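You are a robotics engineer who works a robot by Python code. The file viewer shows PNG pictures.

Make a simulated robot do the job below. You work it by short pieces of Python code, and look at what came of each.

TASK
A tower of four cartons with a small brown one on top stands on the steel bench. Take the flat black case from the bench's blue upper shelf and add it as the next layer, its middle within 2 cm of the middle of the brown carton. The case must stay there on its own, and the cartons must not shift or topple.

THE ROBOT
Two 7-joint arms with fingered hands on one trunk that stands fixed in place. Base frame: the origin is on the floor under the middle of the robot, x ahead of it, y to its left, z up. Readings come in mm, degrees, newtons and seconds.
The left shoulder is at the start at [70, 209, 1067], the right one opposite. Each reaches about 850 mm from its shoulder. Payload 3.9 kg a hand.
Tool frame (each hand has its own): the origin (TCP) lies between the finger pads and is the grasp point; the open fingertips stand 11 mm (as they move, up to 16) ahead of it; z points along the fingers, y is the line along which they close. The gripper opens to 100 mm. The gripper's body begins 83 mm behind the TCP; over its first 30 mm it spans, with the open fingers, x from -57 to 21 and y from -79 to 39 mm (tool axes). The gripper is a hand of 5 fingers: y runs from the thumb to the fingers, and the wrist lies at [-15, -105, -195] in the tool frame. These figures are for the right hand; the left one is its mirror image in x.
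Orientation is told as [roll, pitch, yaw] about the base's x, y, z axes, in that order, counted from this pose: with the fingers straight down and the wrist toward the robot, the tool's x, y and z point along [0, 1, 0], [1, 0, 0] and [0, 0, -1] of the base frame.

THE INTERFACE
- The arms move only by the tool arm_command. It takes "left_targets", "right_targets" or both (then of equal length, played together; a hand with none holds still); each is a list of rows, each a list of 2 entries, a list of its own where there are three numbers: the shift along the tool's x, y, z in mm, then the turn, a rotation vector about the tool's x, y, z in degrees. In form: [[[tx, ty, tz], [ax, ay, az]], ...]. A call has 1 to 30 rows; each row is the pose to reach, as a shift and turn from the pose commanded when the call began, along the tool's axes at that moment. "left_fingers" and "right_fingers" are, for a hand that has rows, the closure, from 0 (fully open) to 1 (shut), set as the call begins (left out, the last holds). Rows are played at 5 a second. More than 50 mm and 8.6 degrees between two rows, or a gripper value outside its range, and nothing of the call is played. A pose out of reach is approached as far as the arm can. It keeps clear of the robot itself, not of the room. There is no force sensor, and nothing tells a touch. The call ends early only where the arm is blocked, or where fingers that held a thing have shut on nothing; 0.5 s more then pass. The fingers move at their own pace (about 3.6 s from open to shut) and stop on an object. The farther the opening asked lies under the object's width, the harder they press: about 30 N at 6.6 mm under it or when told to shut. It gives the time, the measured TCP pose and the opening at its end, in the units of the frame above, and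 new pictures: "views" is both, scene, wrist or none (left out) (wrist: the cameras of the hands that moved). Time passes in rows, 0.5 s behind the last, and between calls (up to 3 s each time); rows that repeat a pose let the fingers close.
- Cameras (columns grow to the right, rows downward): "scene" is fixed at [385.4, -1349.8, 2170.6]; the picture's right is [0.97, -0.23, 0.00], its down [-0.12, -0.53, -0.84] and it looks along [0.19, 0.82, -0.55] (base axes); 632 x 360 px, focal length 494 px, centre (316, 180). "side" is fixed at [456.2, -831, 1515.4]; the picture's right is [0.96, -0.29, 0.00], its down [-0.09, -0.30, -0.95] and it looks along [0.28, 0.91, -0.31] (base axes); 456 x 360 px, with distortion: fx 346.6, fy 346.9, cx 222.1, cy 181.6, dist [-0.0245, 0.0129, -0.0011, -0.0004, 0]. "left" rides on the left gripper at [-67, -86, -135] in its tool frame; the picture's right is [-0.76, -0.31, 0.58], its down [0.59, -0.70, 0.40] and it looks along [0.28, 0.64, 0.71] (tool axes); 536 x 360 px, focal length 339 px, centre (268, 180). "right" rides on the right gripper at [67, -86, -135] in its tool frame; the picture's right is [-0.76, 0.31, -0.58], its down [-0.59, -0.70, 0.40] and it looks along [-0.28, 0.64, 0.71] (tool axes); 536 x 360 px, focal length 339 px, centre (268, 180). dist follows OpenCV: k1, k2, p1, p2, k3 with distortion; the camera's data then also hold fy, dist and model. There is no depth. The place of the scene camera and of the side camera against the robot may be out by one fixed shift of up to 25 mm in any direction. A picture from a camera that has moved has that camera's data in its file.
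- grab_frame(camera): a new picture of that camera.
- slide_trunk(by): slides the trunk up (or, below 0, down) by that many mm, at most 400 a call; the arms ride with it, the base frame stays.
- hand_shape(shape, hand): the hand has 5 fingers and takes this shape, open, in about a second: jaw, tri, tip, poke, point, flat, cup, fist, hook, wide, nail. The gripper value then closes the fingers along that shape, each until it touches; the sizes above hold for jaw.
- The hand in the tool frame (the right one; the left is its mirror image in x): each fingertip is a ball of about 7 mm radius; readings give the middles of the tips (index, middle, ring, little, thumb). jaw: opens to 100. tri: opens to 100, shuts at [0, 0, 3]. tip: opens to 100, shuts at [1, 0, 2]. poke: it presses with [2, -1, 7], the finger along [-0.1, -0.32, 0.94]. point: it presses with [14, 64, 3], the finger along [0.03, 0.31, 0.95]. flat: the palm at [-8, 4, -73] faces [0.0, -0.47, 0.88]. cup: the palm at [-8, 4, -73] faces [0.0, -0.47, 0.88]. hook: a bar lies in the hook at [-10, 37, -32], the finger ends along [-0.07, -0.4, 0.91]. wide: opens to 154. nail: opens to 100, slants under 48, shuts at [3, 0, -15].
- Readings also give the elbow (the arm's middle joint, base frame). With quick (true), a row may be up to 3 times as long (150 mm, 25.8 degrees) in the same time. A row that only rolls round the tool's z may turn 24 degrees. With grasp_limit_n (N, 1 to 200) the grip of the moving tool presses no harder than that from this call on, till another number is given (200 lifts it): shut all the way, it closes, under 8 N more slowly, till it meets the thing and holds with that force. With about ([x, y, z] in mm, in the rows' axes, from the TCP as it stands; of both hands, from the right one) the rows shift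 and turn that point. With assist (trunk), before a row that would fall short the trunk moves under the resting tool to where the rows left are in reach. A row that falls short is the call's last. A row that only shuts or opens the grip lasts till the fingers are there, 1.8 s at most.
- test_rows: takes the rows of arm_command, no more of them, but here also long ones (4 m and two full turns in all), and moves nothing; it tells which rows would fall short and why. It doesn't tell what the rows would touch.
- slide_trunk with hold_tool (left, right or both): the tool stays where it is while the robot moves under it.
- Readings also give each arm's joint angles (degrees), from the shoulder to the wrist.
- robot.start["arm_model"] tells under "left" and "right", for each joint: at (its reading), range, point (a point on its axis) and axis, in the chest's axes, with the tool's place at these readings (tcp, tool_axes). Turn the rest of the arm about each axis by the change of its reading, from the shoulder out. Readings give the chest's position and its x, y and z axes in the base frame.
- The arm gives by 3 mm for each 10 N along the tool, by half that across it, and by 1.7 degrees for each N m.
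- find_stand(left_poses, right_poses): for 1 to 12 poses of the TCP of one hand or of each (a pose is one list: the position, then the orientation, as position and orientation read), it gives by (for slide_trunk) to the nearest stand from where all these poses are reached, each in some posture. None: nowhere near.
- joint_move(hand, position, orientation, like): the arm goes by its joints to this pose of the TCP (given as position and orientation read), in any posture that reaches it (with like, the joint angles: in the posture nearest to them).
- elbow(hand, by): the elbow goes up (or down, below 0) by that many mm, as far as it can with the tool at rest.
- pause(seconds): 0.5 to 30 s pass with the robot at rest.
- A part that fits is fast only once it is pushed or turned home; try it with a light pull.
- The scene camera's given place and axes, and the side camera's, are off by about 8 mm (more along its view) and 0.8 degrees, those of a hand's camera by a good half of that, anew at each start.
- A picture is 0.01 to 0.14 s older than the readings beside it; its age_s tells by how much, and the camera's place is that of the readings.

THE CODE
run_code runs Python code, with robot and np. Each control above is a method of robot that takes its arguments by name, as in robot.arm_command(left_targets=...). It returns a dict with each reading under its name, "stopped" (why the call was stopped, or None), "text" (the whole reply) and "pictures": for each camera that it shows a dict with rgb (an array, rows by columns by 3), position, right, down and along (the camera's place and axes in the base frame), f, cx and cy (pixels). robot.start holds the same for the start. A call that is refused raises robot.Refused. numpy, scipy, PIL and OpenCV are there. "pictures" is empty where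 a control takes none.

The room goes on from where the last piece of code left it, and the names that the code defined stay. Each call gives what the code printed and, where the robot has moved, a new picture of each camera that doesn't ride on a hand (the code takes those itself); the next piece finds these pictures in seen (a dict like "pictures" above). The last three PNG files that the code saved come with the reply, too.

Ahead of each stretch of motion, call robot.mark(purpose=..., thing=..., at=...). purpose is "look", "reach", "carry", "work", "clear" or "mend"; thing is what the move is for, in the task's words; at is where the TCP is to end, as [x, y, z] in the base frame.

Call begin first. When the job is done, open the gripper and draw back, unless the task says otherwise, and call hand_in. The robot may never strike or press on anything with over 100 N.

Request:
begin()

```text
The code runs in /workdir/runs/start0.
t: 0.0
left_position: [415.1, 212.2, 1438.1]
left_orientation: [0.1, 0.0, 0.1]
left_opening: 99.9
left_shape: jaw
left_fingertips: [[-5.9, 55.2, -0.2], [10.6, 57.0, 4.6], [27.9, 58.4, -0.5], [43.2, 53.6, -20.2], [-0.4, -57.9, 3.2]]
left_joint angles: [160.1, 20.0, 80.5, 34.4, 36.9, 158.8, 126.2]
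left_elbow: [171.3, 279.0, 1328.8]
right_position: [388.0, -192.5, 1437.8]
right_orientation: [-0.1, 0.0, 0.0]
right_opening: 99.9
right_shape: jaw
right_fingertips: [[6.0, 55.3, 1.0], [-11.4, 57.0, 3.6], [-28.3, 57.0, -0.4], [-42.2, 53.5, -21.0], [0.5, -57.8, 3.2]]
right_joint angles: [169.6, 20.5, 63.1, 42.4, 4.3, -148.0, 79.4]
right_elbow: [135.2, -284.8, 1334.5]
trunk travel left (down, up): [-708.0, 132.0]
chest position: [-0.1, 0.1, 1067.5]
chest axes: [[1.0, 0.0, 0.0], [0.0, 1.0, 0.0], [0.0, 0.0, 1.0]]
at 0 s; pictures: scene, side
```

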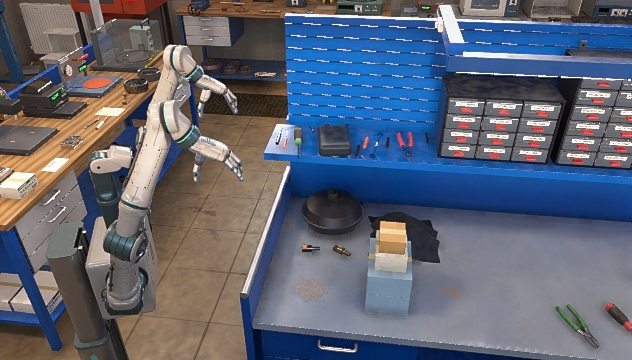

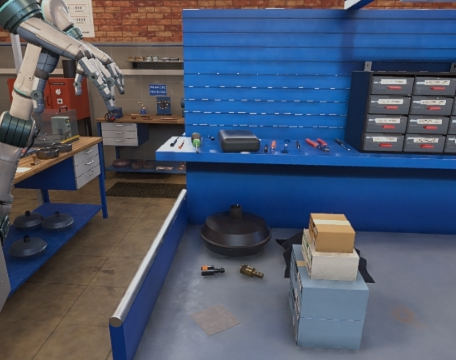

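```python
from PIL import Image
import cv2
print(robot.start.keys())
print(robot.start['arm_model'])
P={}
for c in ['scene','side','left','right']:
    r=robot.grab_frame(camera=c)
    p=r['pictures'][c]; P[c]=p
    print(c,{k:v for k,v in p.items() if k!='rgb'})
    Image.fromarray(p['rgb']).save(f'{c}0.png')
def crop(p,box,s,name):
    im=Image.fromarray(p['rgb']).crop(box); im=im.resize((im.width*s,im.height*s),Image.BICUBIC); im.save(name)
crop(P['scene'],(250,100,470,340),5,'a.png')
crop(P['side'],(140,100,400,360),4,'b.png')
Image.fromarray(np.hstack([P['left']['rgb'],P['right']['rgb']])).save('c.png')
```

```text
dict_keys(['stopped', 'text', 't', 'left_position', 'left_orientation', 'left_opening', 'left_shape', 'left_fingertips', 'left_joint angles', 'left_elbow', 'right_position', 'right_orientation', 'right_opening', 'right_shape', 'right_fingertips', 'right_joint angles', 'right_elbow', 'trunk travel left (down, up)', 'chest position', 'chest axes', 'pictures', 'arm_model'])
{'left': {'at': [160.09, 20.0, 80.52, 34.36, 36.86, 158.83, 126.17], 'range': [[-66.0, 170.0], [-23.0, 147.0], [-147.0, 147.0], [2.0, 144.0], [-164.0, 164.0], [-164.0, 164.0], [-172.0, 172.0]], 'point': [[70.0, 139.5, 0.0], [70.0, 208.7, 0.0], [97.6, 238.3, 76.4], [170.2, 279.8, 262.3], [213.8, 282.2, 365.2], [309.2, 227.1, 566.1], [342.3, 227.0, 522.2]], 'axis': [[0.0, -1.0, 0.0], [-0.9402, 0.0, 0.3405], [-0.32, -0.342, -0.8835], [0.9082, 0.1548, -0.3888], [-0.4164, 0.2408, -0.8767], [-0.8593, 0.5109, -0.022], [-0.6022, 0.0005, 0.7983]], 'slides': [False, False, False, False, False, False, False], 'tcp': [414.5, 211.9, 371.2], 'tool_axes': [[-0.0002, 1.0, -0.0007], [1.0, 0.0002, 0.0005], [0.0005, -0.0007, -1.0]]}, 'right': {'at': [169.6, 20.51, 63.1, 42.38, 4.28, -148.04, 79.45], 'range':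 [[-66.0, 170.0], [-23.0, 147.0], [-147.0, 147.0], [2.0, 144.0], [-164.0, 164.0], [-164.0, 164.0], [-172.0, 172.0]], 'point': [[70.0, -139.5, 0.0], [70.0, -208.7, 0.0], [84.6, -239.0, 79.6], [133.6, -284.9, 272.1], [175.9, -277.4, 375.4], [281.9, -207.8, 566.1], [315.0, -207.8, 522.2]], 'axis': [[0.0, -1.0, 0.0], [0.9836, 0.0, -0.1805], [0.1691, -0.3504, 0.9212], [-0.8485, 0.4238, 0.3169], [0.4629, 0.3042, 0.8326], [0.9808, -0.1586, 0.1134], [0.6022, -0.0002, -0.7983]], 'slides': [False, False, False, False, False, False, False], 'tcp': [387.2, -192.8, 371.2], 'tool_axes': [[0.0001, 1.0, -0.0002], [1.0, -0.0001, 0.0005], [0.0005, -0.0002, -1.0]]}}
scene {'position': array([  385.4, -1349.8,  2170.6]), 'right': array([ 0.9738, -0.2272,  0.    ]), 'down': array([-0.1243, -0.5326, -0.8372]), 'along': array([ 0.1902,  0.8153, -0.5469]), 'f': 494.5, 'cx': 316.0, 'cy': 180.0, 'age_s': 0.105}
side {'position': array([ 456.2, -831. , 1515.4]), 'right': array([ 0.9569, -0.2906,  0.    ]), 'down': array([-0.0915, -0.3013, -0.9491]), 'along': array([ 0.2758,  0.9082, -0.3149]), 'f': 346.6, 'cx': 222.1, 'cy': 181.6, 'fy': 346.9, 'dist': array([-0.0245,  0.0129, -0.0011, -0.0004,  0.    ]), 'model': 'radial', 'age_s': 0.069}
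left {'position': array([ 329.5,  145.6, 1571.5]), 'right': array([-0.3063, -0.7576, -0.5764]), 'down': array([-0.7028,  0.5884, -0.3999]), 'along': array([ 0.6422,  0.2827, -0.7126]), 'f': 338.8, 'cx': 268.0, 'cy': 180.0, 'age_s': 0.017}
right {'position': array([ 303.4, -126.8, 1573.3]), 'right': array([ 0.305 , -0.7572,  0.5777]), 'down': array([-0.7035, -0.5879, -0.3992]), 'along': array([ 0.6419, -0.2846, -0.712 ]), 'f': 338.8, 'cx': 268.0, 'cy': 180.0, 'age_s': 0.046}
at 0 s; pictures: a.png, b.png, c.png
```

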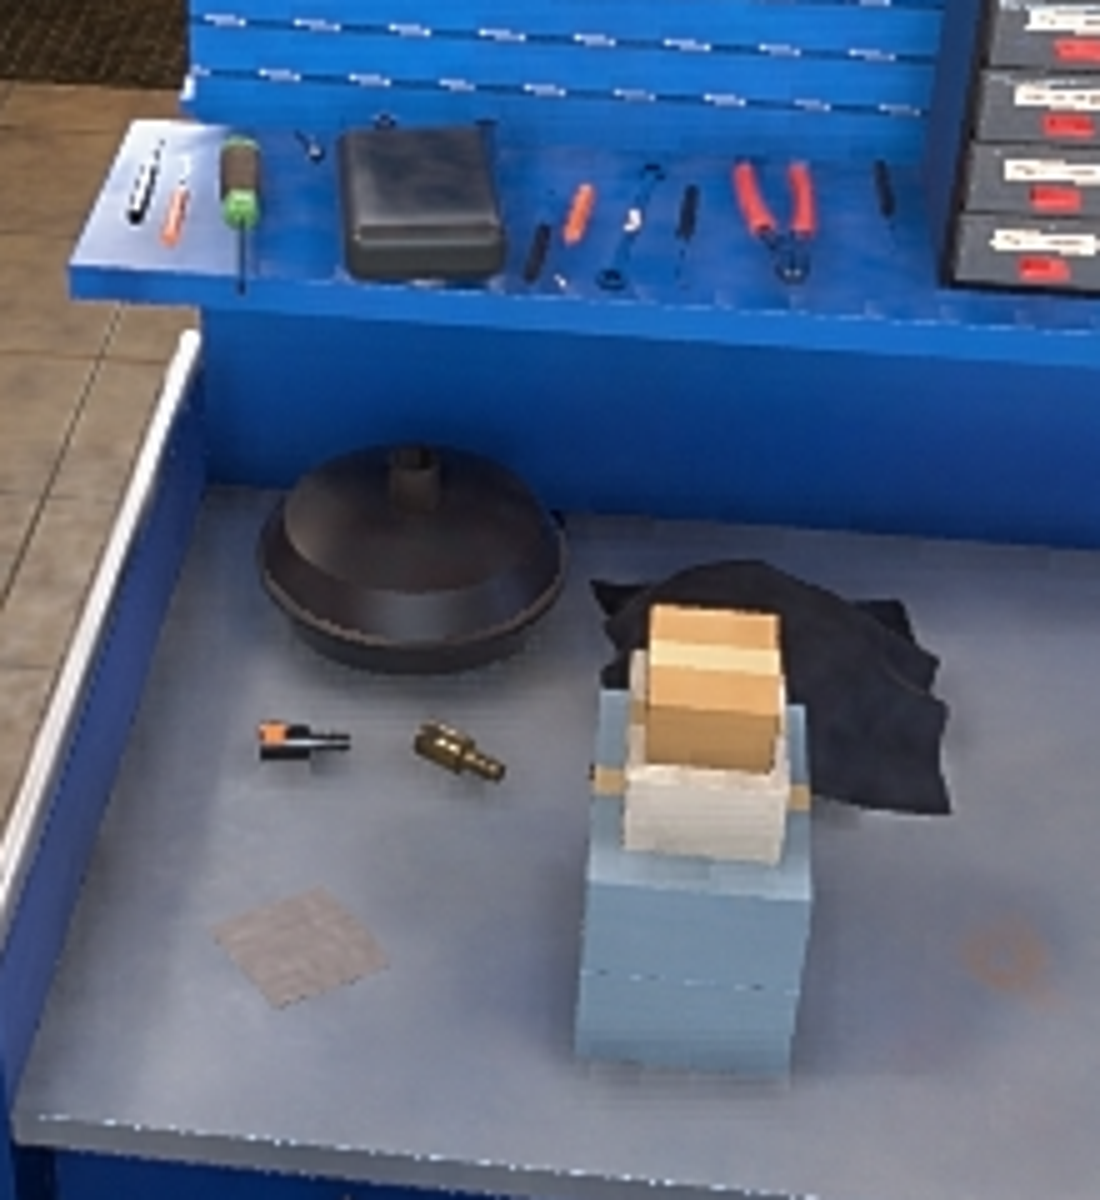

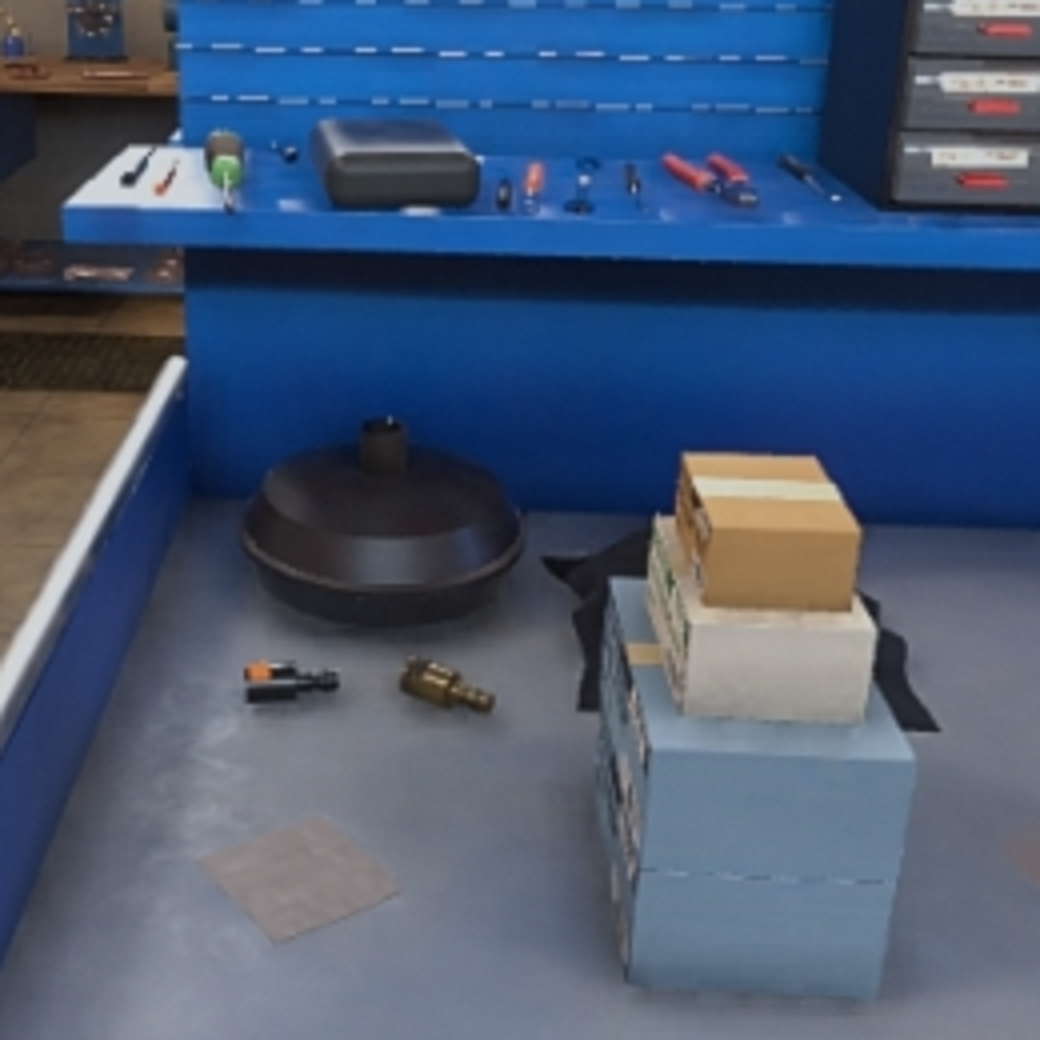

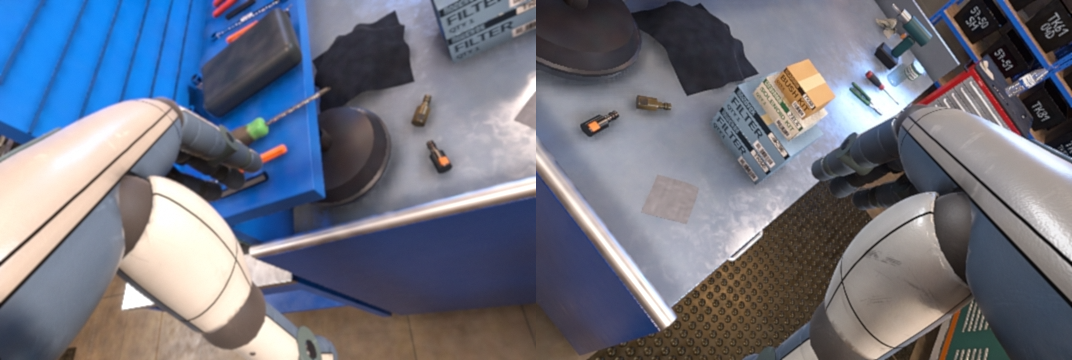

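```python
crop(P['left'],(170,0,370,200),6,'a.png')
crop(P['right'],(160,40,320,200),7,'b.png')
crop(P['scene'],(290,110,380,170),12,'c.png')
```

```text
at 0 s; pictures: a.png, b.png, c.png
```

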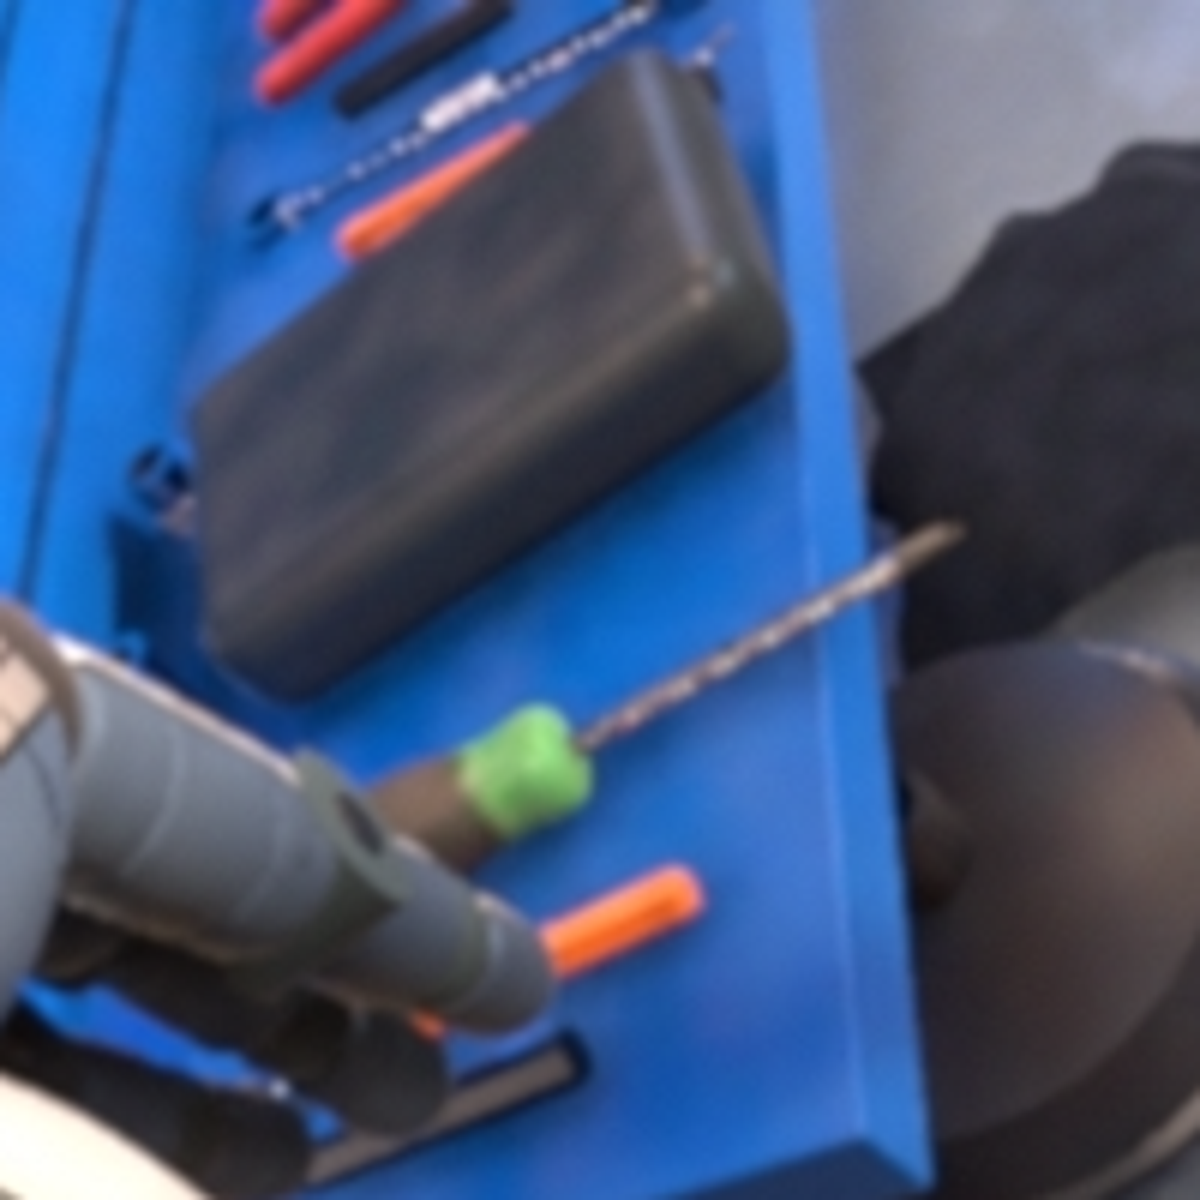

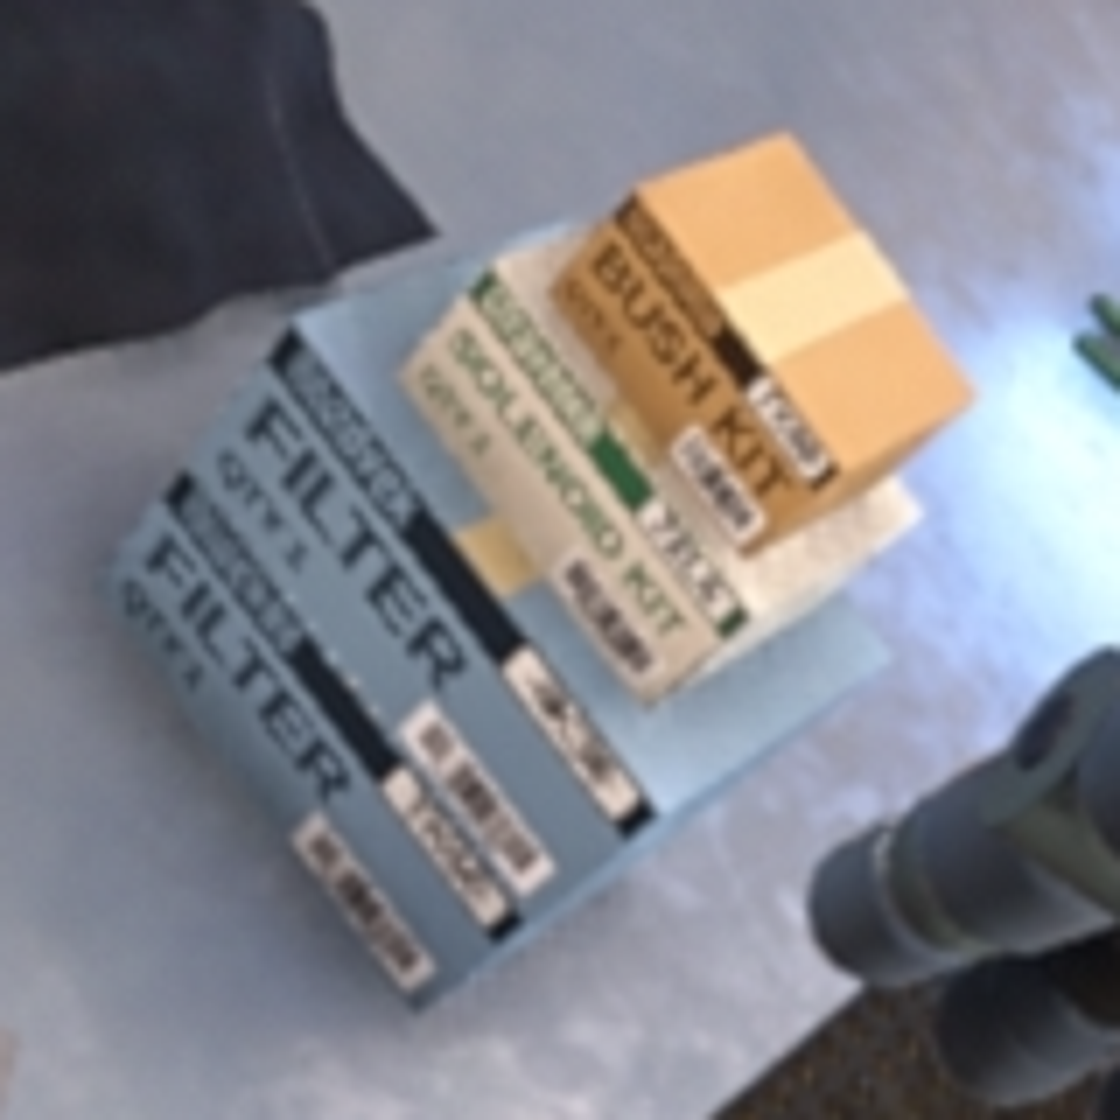

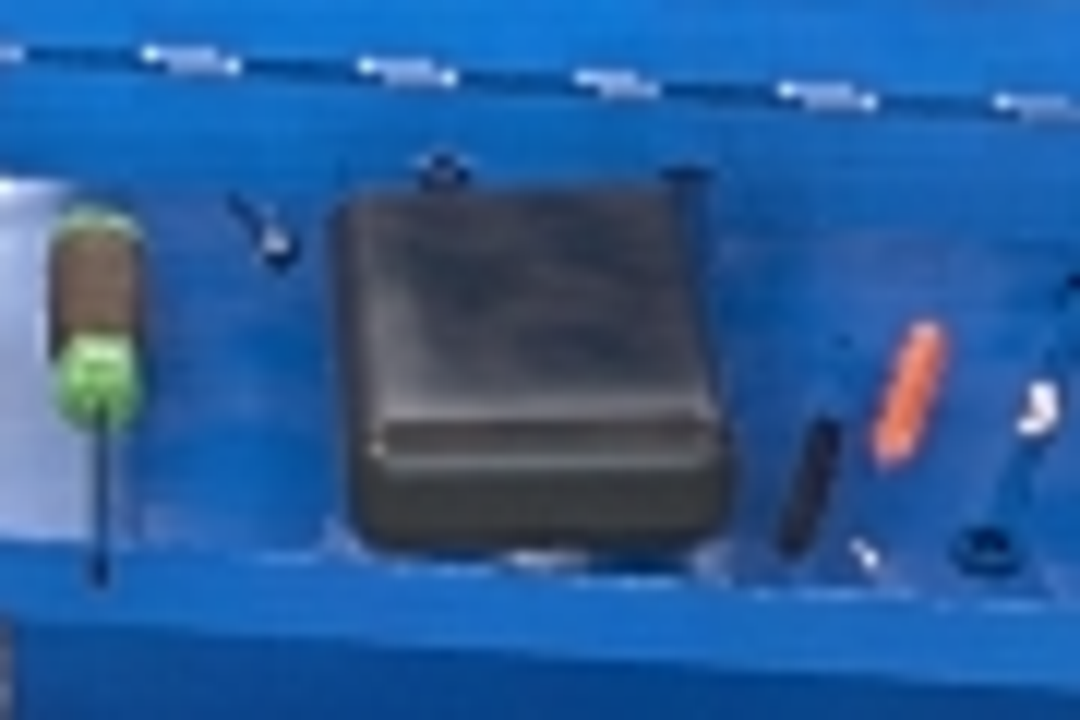

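```python
crop(P['side'],(190,115,290,175),12,'a.png')
crop(P['side'],(280,200,380,300),10,'b.png')
crop(P['scene'],(350,210,430,290),12,'c.png')
```

```text
at 0 s; pictures: a.png, b.png, c.png
```

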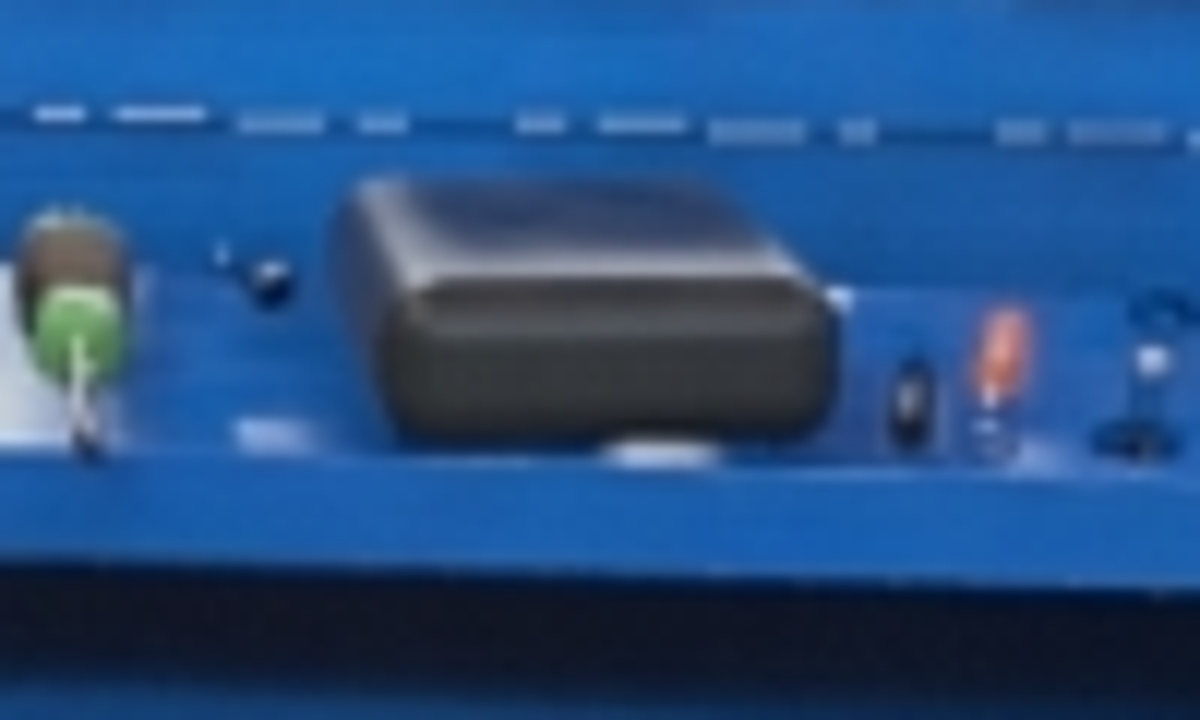

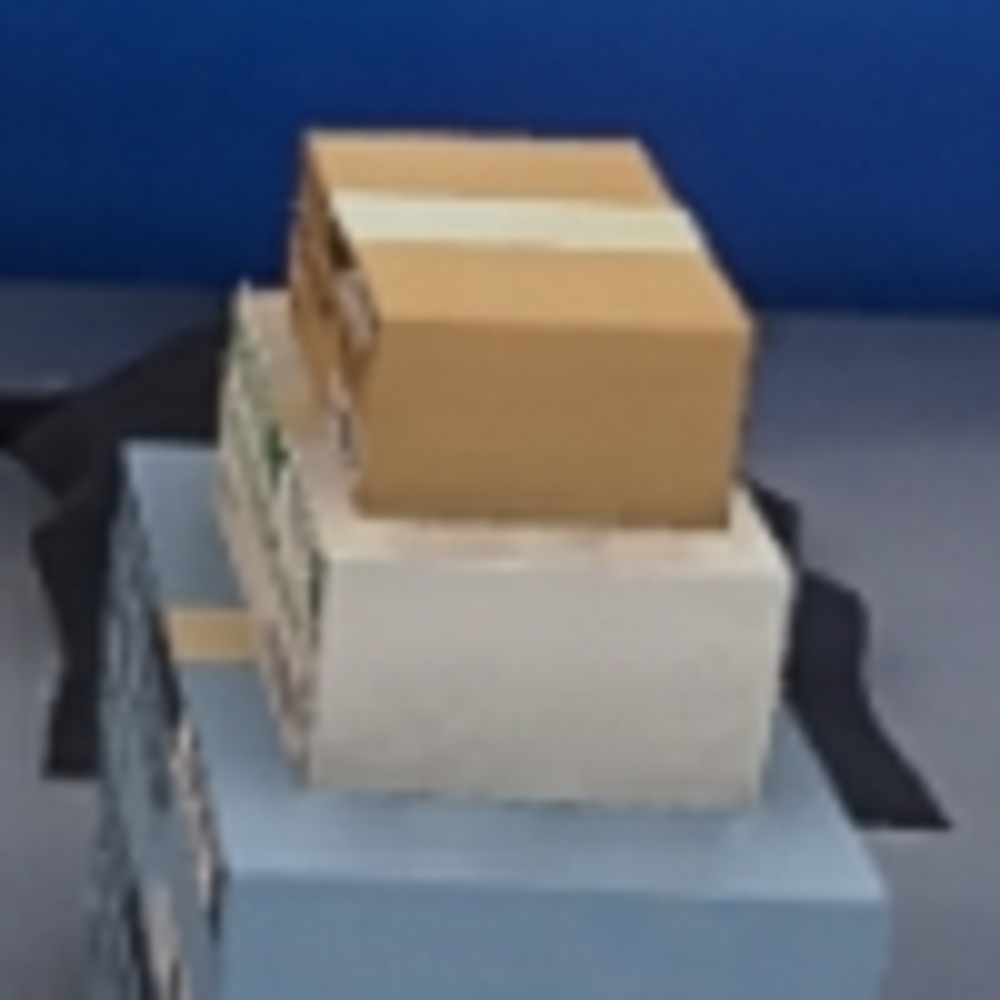

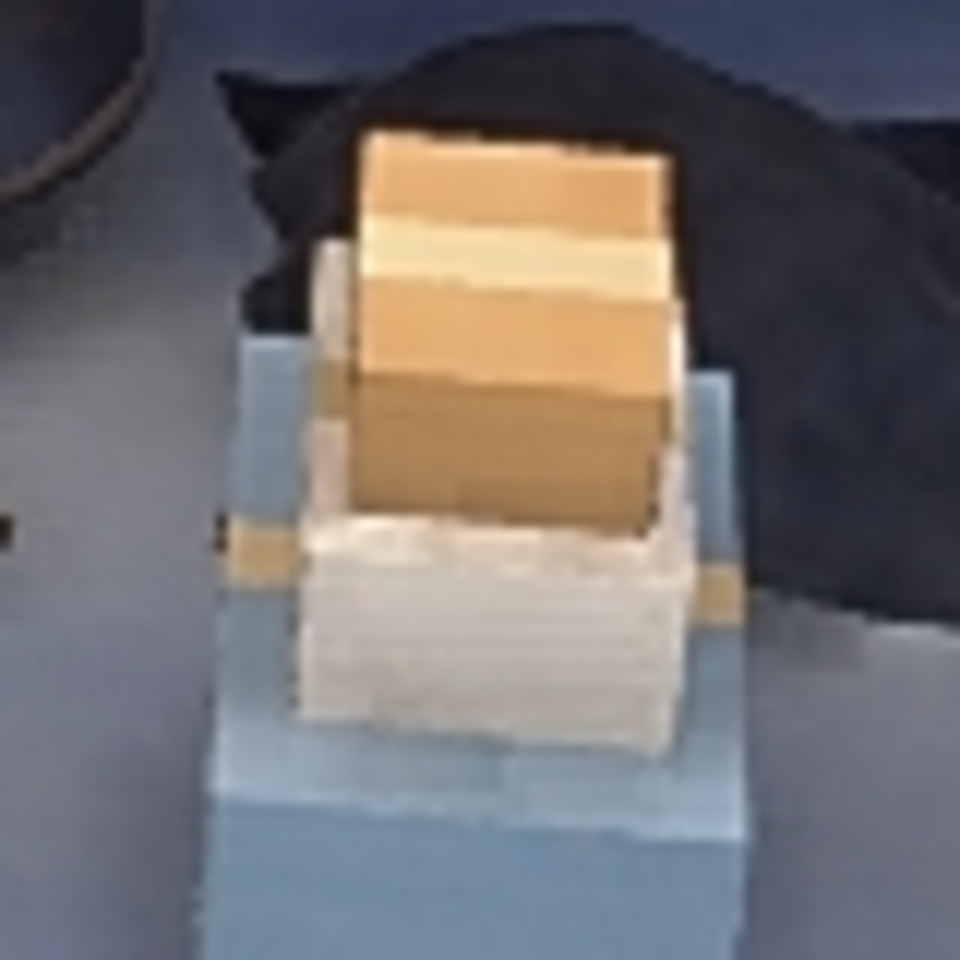

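```python
crop(P['left'],(300,0,536,260),5,'a.png')
crop(P['right'],(0,40,240,340),4,'b.png')
crop(P['side'],(100,120,280,360),5,'c.png')
```

```text
at 0 s; pictures: a.png, b.png, c.png
```

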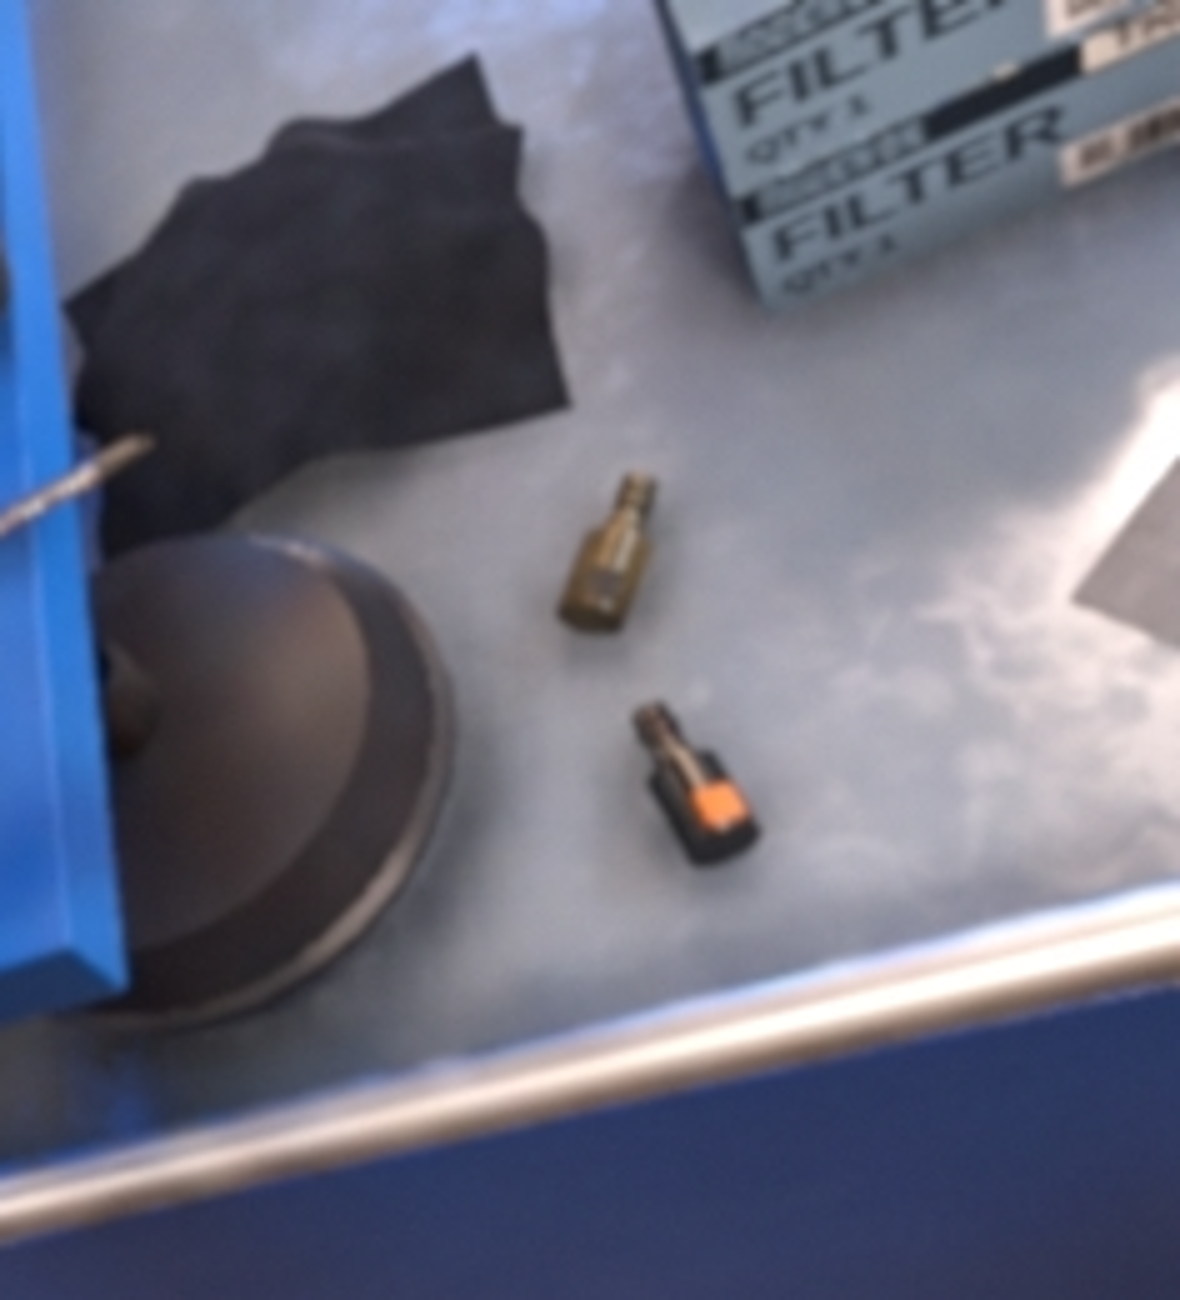

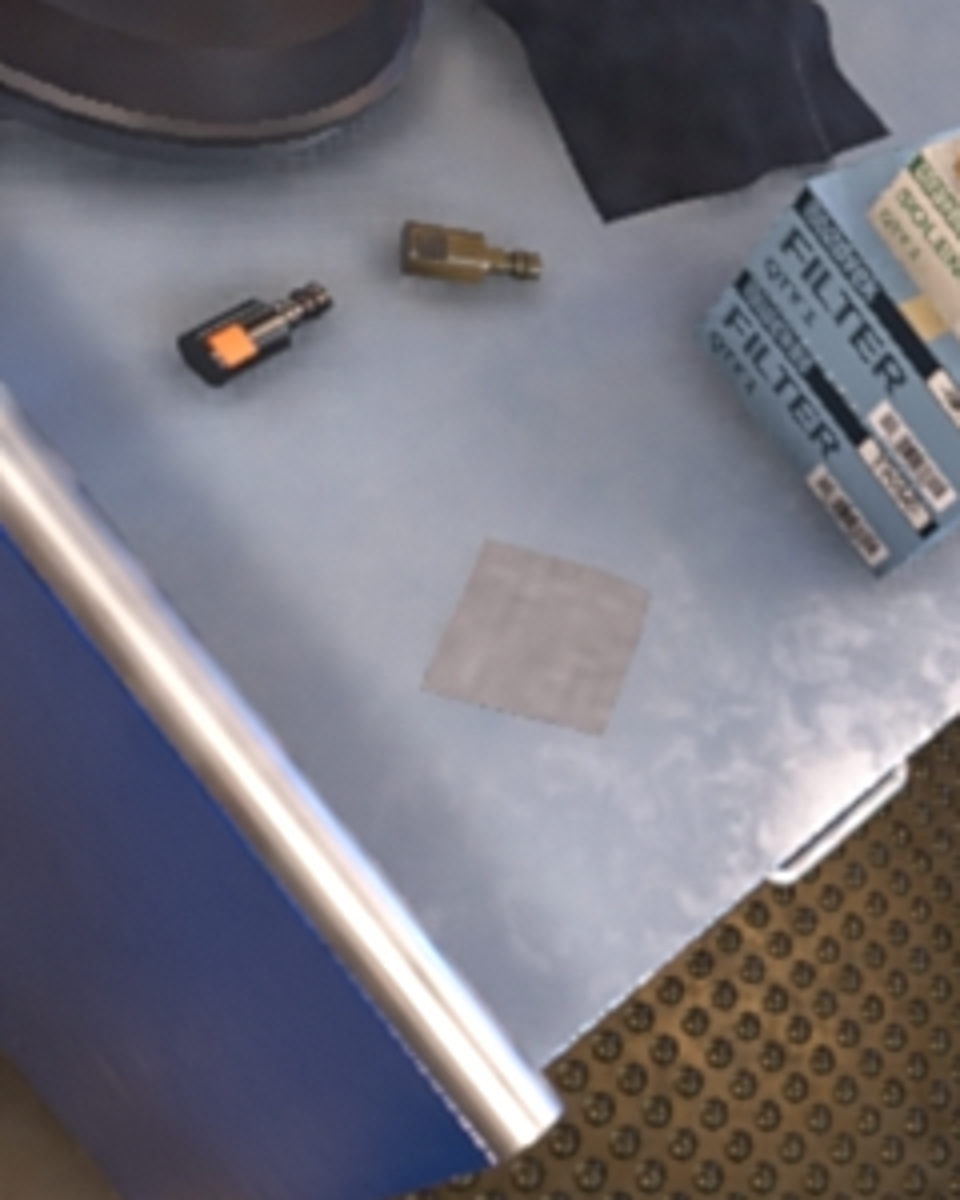

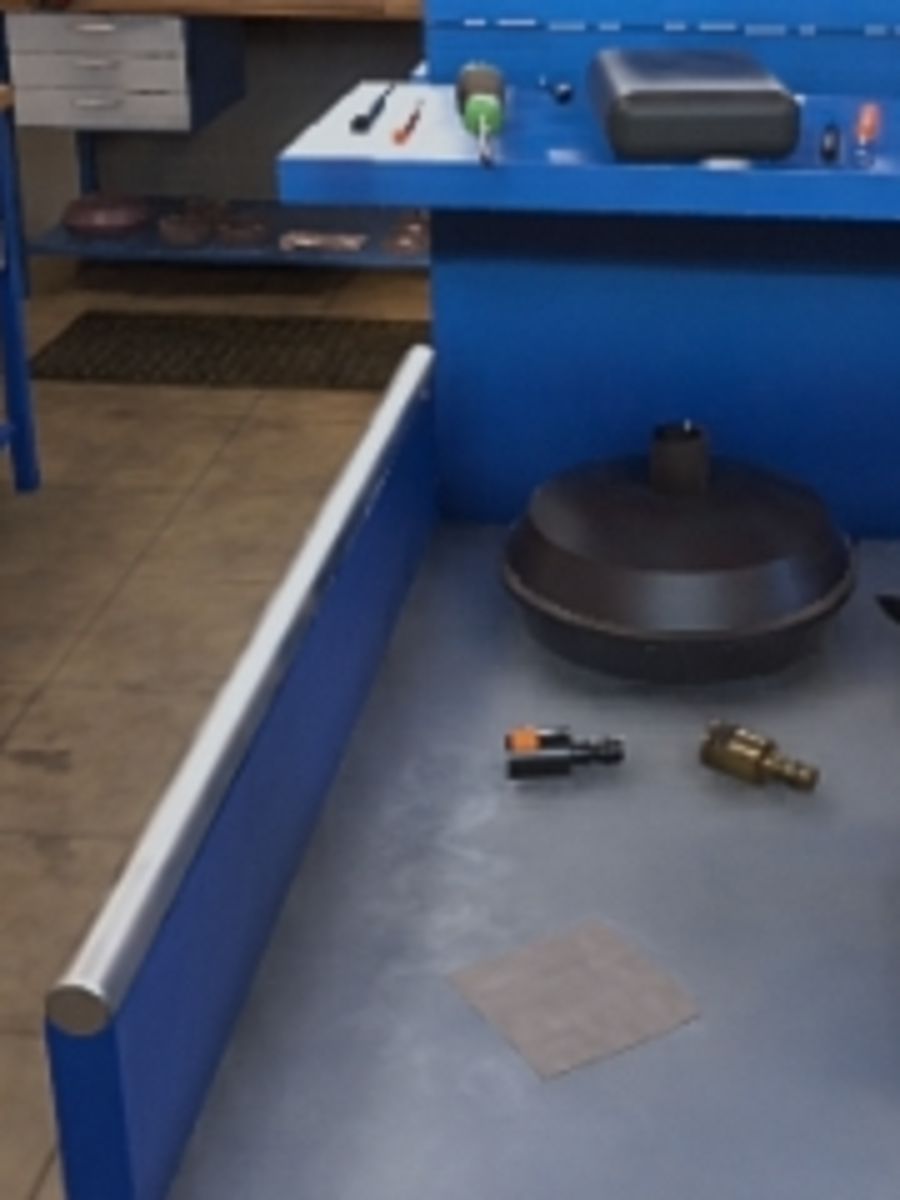

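```python
crop(P['scene'],(230,110,370,340),5,'a.png')
crop(P['scene'],(255,110,325,180),14,'b.png')
crop(P['side'],(150,120,220,170),14,'c.png')
```

```text
at 0 s; pictures: a.png, b.png, c.png
```

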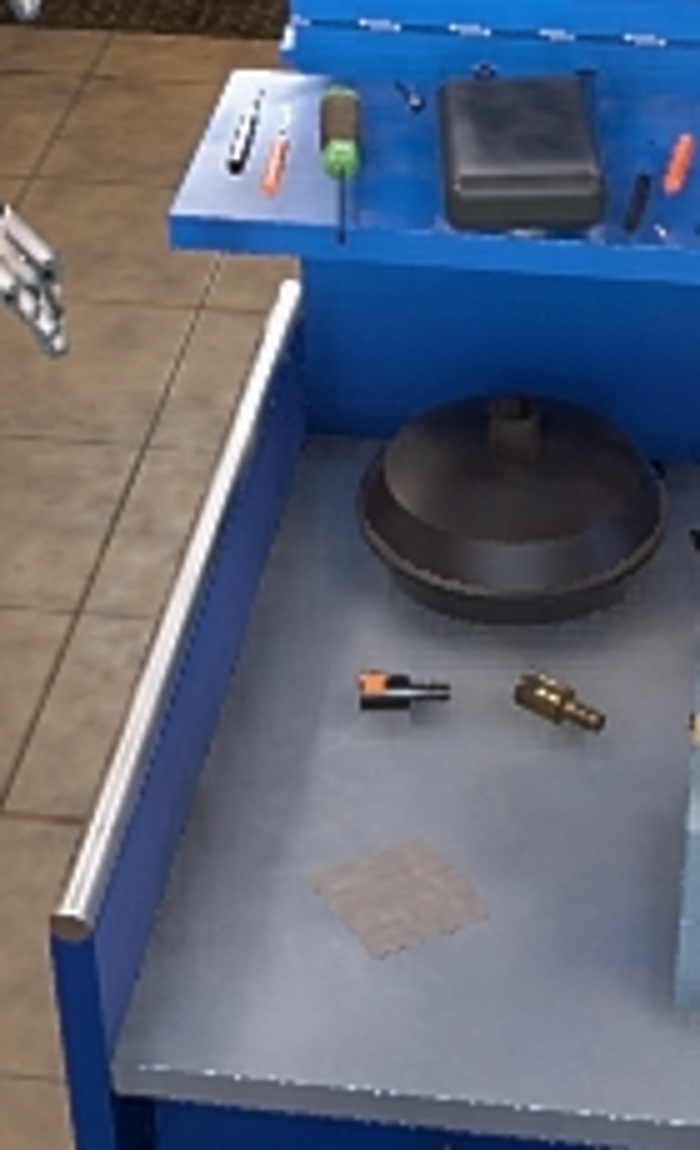

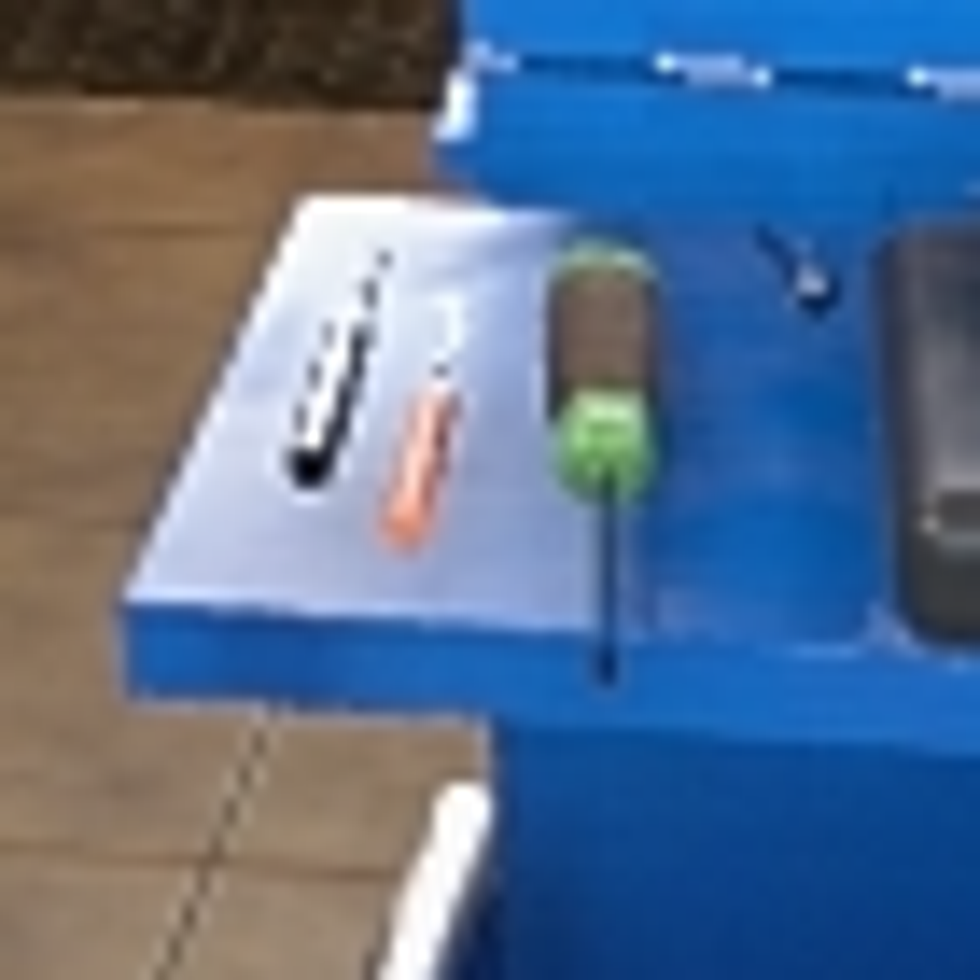

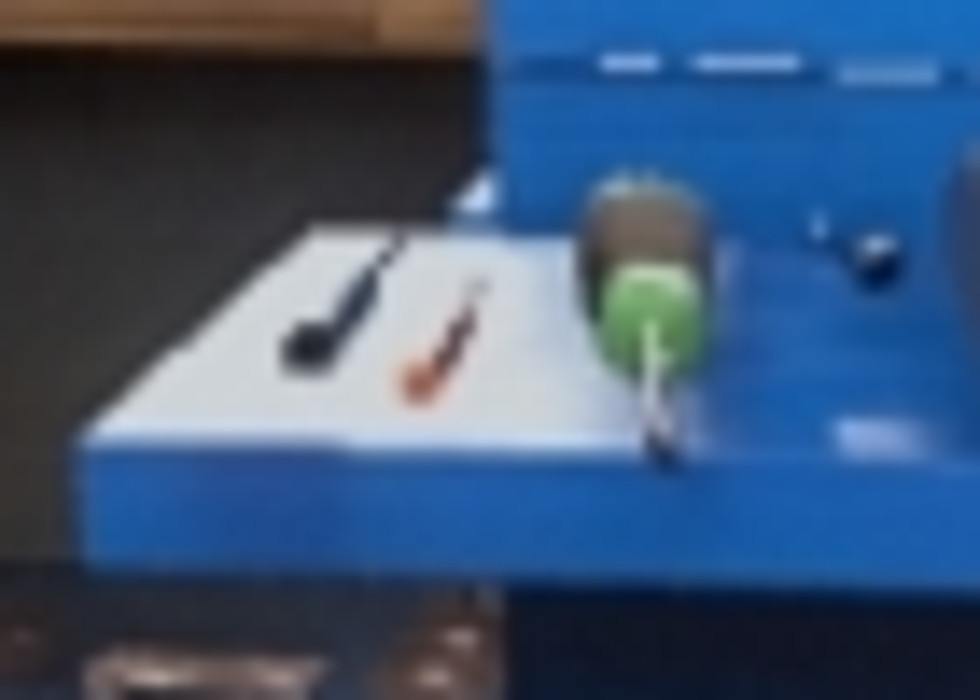

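```python
from scipy.spatial.transform import Rotation as Ro
from scipy.optimize import least_squares
np.set_printoptions(precision=1,suppress=True,linewidth=160)
def camR(p): 
    M=np.array([p['right'],p['down'],p['along']]).T
    u,s,vt=np.linalg.svd(M); return u@vt
def adj(p,d):
    q=dict(p); R=camR(p); R2=R@Ro.from_rotvec(np.radians(d[3:6])).as_matrix()
    q['position']=np.array(p['position'])+R@d[:3]; q['right'],q['down'],q['along']=R2.T; return q
def proj(p,X):
    X=np.atleast_2d(X); c=(X-p['position'])@np.array([p['right'],p['down'],p['along']]).T
    x=c[:,0]/c[:,2]; y=c[:,1]/c[:,2]
    if 'dist' in p:
        k1,k2,p1,p2,k3=p['dist']; r2=x*x+y*y; k=1+k1*r2+k2*r2*r2
        x,y=x*k+2*p1*x*y+p2*(r2+2*x*x), y*k+p1*(r2+2*y*y)+2*p2*x*y
    return np.c_[p['f']*x+p['cx'],p.get('fy',p['f'])*y+p['cy']]
def ray(p,uv):
    x=(uv[0]-p['cx'])/p['f']; y=(uv[1]-p['cy'])/p.get('fy',p['f'])
    if 'dist' in p:
        x,y=cv2.undistortPoints(np.array([[[x,y]]]),np.eye(3),p['dist'])[0,0]
    d=x*p['right']+y*p['down']+p['along']; return d/np.linalg.norm(d)
def tri(ob,C):
    A=np.zeros((3,3));b=np.zeros(3)
    for c,uv in ob.items():
        d=ray(C[c],uv); M=np.eye(3)-np.outer(d,d); A+=M; b+=M@C[c]['position']
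    return np.linalg.solve(A,b)
def onz(p,uv,z):
    d=ray(p,uv); return p['position']+d*(z-p['position'][2])/d[2]
def cr(x0,y0,s): return lambda u,v:(x0+u/s,y0+v/s)
r1=cr(160,40,7); s1=cr(280,200,10); c1=cr(350,210,12)
l2=cr(300,0,5); r2=cr(0,40,4); s2=cr(100,120,5); c2=cr(230,110,5); c3=cr(255,110,14); s3=cr(150,120,14); l1=cr(170,0,6)
c4=cr(290,110,12); s4=cr(190,115,12); c0=cr(250,100,5); s0=cr(140,100,4)
O={
'bA':dict(right=r1(637,188),side=s1(305,133),scene=c1(362,130)),
'bB':dict(right=r1(787,128),side=s1(638,142),scene=c1(670,155)),
'bC':dict(right=r1(977,395),side=s1(752,325),scene=c1(672,397)),
'bD':dict(right=r1(838,470),side=s1(380,318),scene=c1(358,372)),
'bD_':dict(right=r1(745,560),side=s1(360,513),scene=c1(350,510)),
'wA':dict(right=r1(493,265),side=s1(240,287),scene=c1(315,240)),
'wD':dict(right=r1(750,612),side=s1(330,562),scene=c1(303,550)),
'wC':dict(right=r1(922,515),side=s1(793,573),scene=c1(693,580)),
'wD_':dict(right=r1(650,708),side=s1(310,785),scene=c1(300,717)),
'uA':dict(right=r1(293,322),side=s1(125,445),scene=c1(242,337),left=l2(692,55)),
'uD':dict(right=r1(658,815),side=s1(230,870),scene=c1(213,795)),
'uC':dict(right=r1(890,660),side=s1(885,897),scene=c1(747,838)),
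'uA_':dict(right=r2(700,335),left=l2(768,312)),
'cl1':dict(right=r2(607,223),left=l2(571,405),side=s1(43,778)),
'cl2':dict(right=r2(891,133),left=l2(474,52),side=s1(952,827),scene=c0(952,814)),
'or':dict(right=r2(231,345),left=l2(719,803),side=s2(523,740),scene=c2(373,684)),
'p1':dict(right=r2(488,539),left=l2(1073,599),side=s2(595,918),scene=c2(420,836)),
'p2':dict(right=r2(651,592),side=s2(701,1015),scene=c2(491,913)),
'p3':dict(right=r2(603,737),side=s2(546,1080),scene=c2(380,959)),
'p4':dict(right=r2(421,688),side=s2(449,977),scene=c2(311,882)),
'shT':dict(left=l1(860,1137),side=s3(75,438),scene=c3(120,601)),
'shB':dict(left=l1(935,1187),side=s3(85,568),scene=c3(128,694)),
'sdtip':dict(left=l1(962,528),side=s3(665,455),scene=c3(606,685)),
'sdbase':dict(left=l1(580,745),side=s3(650,325),scene=c3(609,470)),
'orend':dict(left=l1(695,888),side=s3(418,385),scene=c3(403,535)),
'or2end':dict(left=l1(342,245),side=s4(1010,318),scene=c4(928,328)),
}
def BA(O,P,groups,known={},sig=0.5):
    gs=sorted(set(groups.values())); names=[n for n in O if n not in known]
    X0=np.array([tri(O[n],P) for n in names])
    def cams(x):
        sh=x[6*len(gs):6*len(gs)+3]; C={}
        for c in groups:
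            i=gs.index(groups[c]); C[c]=adj(P[c],x[6*i:6*i+6])
            if groups[c] in('scene','side'): C[c]['position']=C[c]['position']+sh
        return C
    def f(x):
        C=cams(x); X=dict(zip(names,x[6*len(gs)+3:].reshape(-1,3))); X.update(known); r=[]
        for n in O:
            for c,uv in O[n].items(): r+=list((proj(C[c],X[n])[0]-uv)/(sig*(2 if n in known else 1)))
        for i,g in enumerate(gs):
            s=np.array([5,5,9,.5,.5,.5]) if g in('scene','side') else np.array([2.7,2.7,4,.3,.3,.3])
            r+=list(x[6*i:6*i+6]/s)
        r+=list(x[6*len(gs):6*len(gs)+3]/12)
        for grp in [['bA','bB','bC','bD'],['p1','p2','p3','p4','uA_'],['uA','uD','uC','wD_'],['wA','wD','wC','bD_']]:
            z=np.array([X[n][2] for n in grp]); r+=list((z-z.mean())/0.7)
        return np.array(r)
    s=least_squares(f,np.r_[np.zeros(6*len(gs)+3),X0.ravel()],loss='soft_l1',f_scale=2)
    x=s.x; C=cams(x); X=dict(zip(names,x[6*len(gs)+3:].reshape(-1,3))); X.update(known)
    for i,g in enumerate(gs): print(g,np.round(x[6*i:6*i+6],2).tolist())
    print('shift',x[6*len(gs):6*len(gs)+3])
    for n in O: print(n,X[n],[round(float(np.linalg.norm(proj(C[c],X[n])[0]-uv)),1) for c,uv in O[n].items()])
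    return C,X,{g:x[6*i:6*i+6] for i,g in enumerate(gs)}
G={c:c for c in P}
C,X,D=BA(O,P,G)
R0=np.array([[0,1,0],[1,0,0],[0,0,-1.]]).T
def Rof(o): return Ro.from_euler('xyz',o,degrees=True).as_matrix()@R0
def oof(R): return Ro.from_matrix(R@R0.T).as_euler('xyz',degrees=True)
from PIL import ImageDraw
def show(p,box,s,name,pts=[],lines=[]):
    im=Image.fromarray(p['rgb']).crop(box); im=im.resize((im.width*s,im.height*s),Image.BICUBIC); d=ImageDraw.Draw(im)
    for q in pts:
        u,v=(proj(p,q)[0]-box[:2])*s; d.ellipse((u-3,v-3,u+3,v+3),fill='red')
    for l in lines:
        uv=(proj(p,np.array(l))-box[:2])*s; d.line([tuple(a) for a in uv],fill='yellow')
    im.save(name)
st=robot.start
tips=[np.array(st[h+'_position'])+Rof(st[h+'_orientation'])@np.array(t) for h in('left','right') for t in st[h+'_fingertips']]
show(C['scene'],(170,70,270,200),8,'a.png',tips)
show(C['side'],(10,20,150,140),8,'b.png',tips)
```

```text
left [-0.5, -0.3, -5.33, -0.13, 0.06, -0.07]
right [-0.67, -0.51, 3.55, 0.0, 0.16, -0.07]
scene [1.04, -1.36, 0.89, 0.01, 0.18, 0.51]
side [-1.52, 3.52, -0.65, 0.09, 0.16, -0.36]
shift [ -3.3  -0.2 -14.1]
bA [ 879.8 -161.4 1166.4] [0.3, 0.1, 0.6]
bB [ 955.4 -188.4 1166. ] [0.1, 0.2, 0.2]
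bC [ 918.2 -280.6 1166.1] [0.0, 0.3, 0.5]
bD [ 844.7 -252.1 1165.7] [0.2, 0.2, 0.3]
bD_ [ 845.4 -252.5 1117.3] [0.4, 0.4, 0.1]
wA [ 875.4 -144.5 1117. ] [0.2, 0.6, 0.4]
wD [ 830.5 -263.  1116.3] [0.4, 0.9, 0.5]
wC [ 921.7 -299.1 1116.7] [0.2, 0.1, 0.2]
wD_ [ 832.3 -263.6 1057.3] [0.6, 0.5, 0.2]
uA [ 867.9 -108.9 1056.2] [0.3, 0.2, 0.2, 0.4]
uD [ 800.7 -283.6 1056.4] [0.3, 0.2, 0.2]
uC [ 928.6 -332.9 1056.6] [0.2, 0.1, 0.2]
uA_ [ 870.7 -111.1  899.6] [0.2, 0.2]
cl1 [897.4 -28.3 898.2] [0.1, 0.3, 0.5]
cl2 [1143.5 -128.7  897.2] [0.5, 0.4, 0.1, 0.1]
or [668.9  49.7 924.7] [0.2, 0.3, 0.2, 0.1]
p1 [672.1 -93.  900.1] [0.5, 0.3, 0.4, 0.3]
p2 [ 702.  -176.2  899.6] [0.1, 0.3, 0.1]
p3 [ 616.9 -198.   899.6] [0.3, 0.1, 0.5]
p4 [ 587.5 -113.9  899.4] [0.3, 0.2, 0.6]
shT [ 560.3  224.3 1251.5] [0.2, 0.4, 0.2]
shB [ 560.   222.6 1222.4] [0.0, 0.2, 0.3]
sdtip [ 671.6  137.3 1259.1] [0.2, 0.4, 0.1]
sdbase [ 691.5  235.6 1265. ] [0.4, 0.5, 0.6]
orend [ 636.8  228.7 1257.8] [0.1, 0.2, 0.2]
or2end [ 962.5  232.4 1259. ] [0.2, 0.2, 0.3]
at 0 s; pictures: a.png, b.png
```

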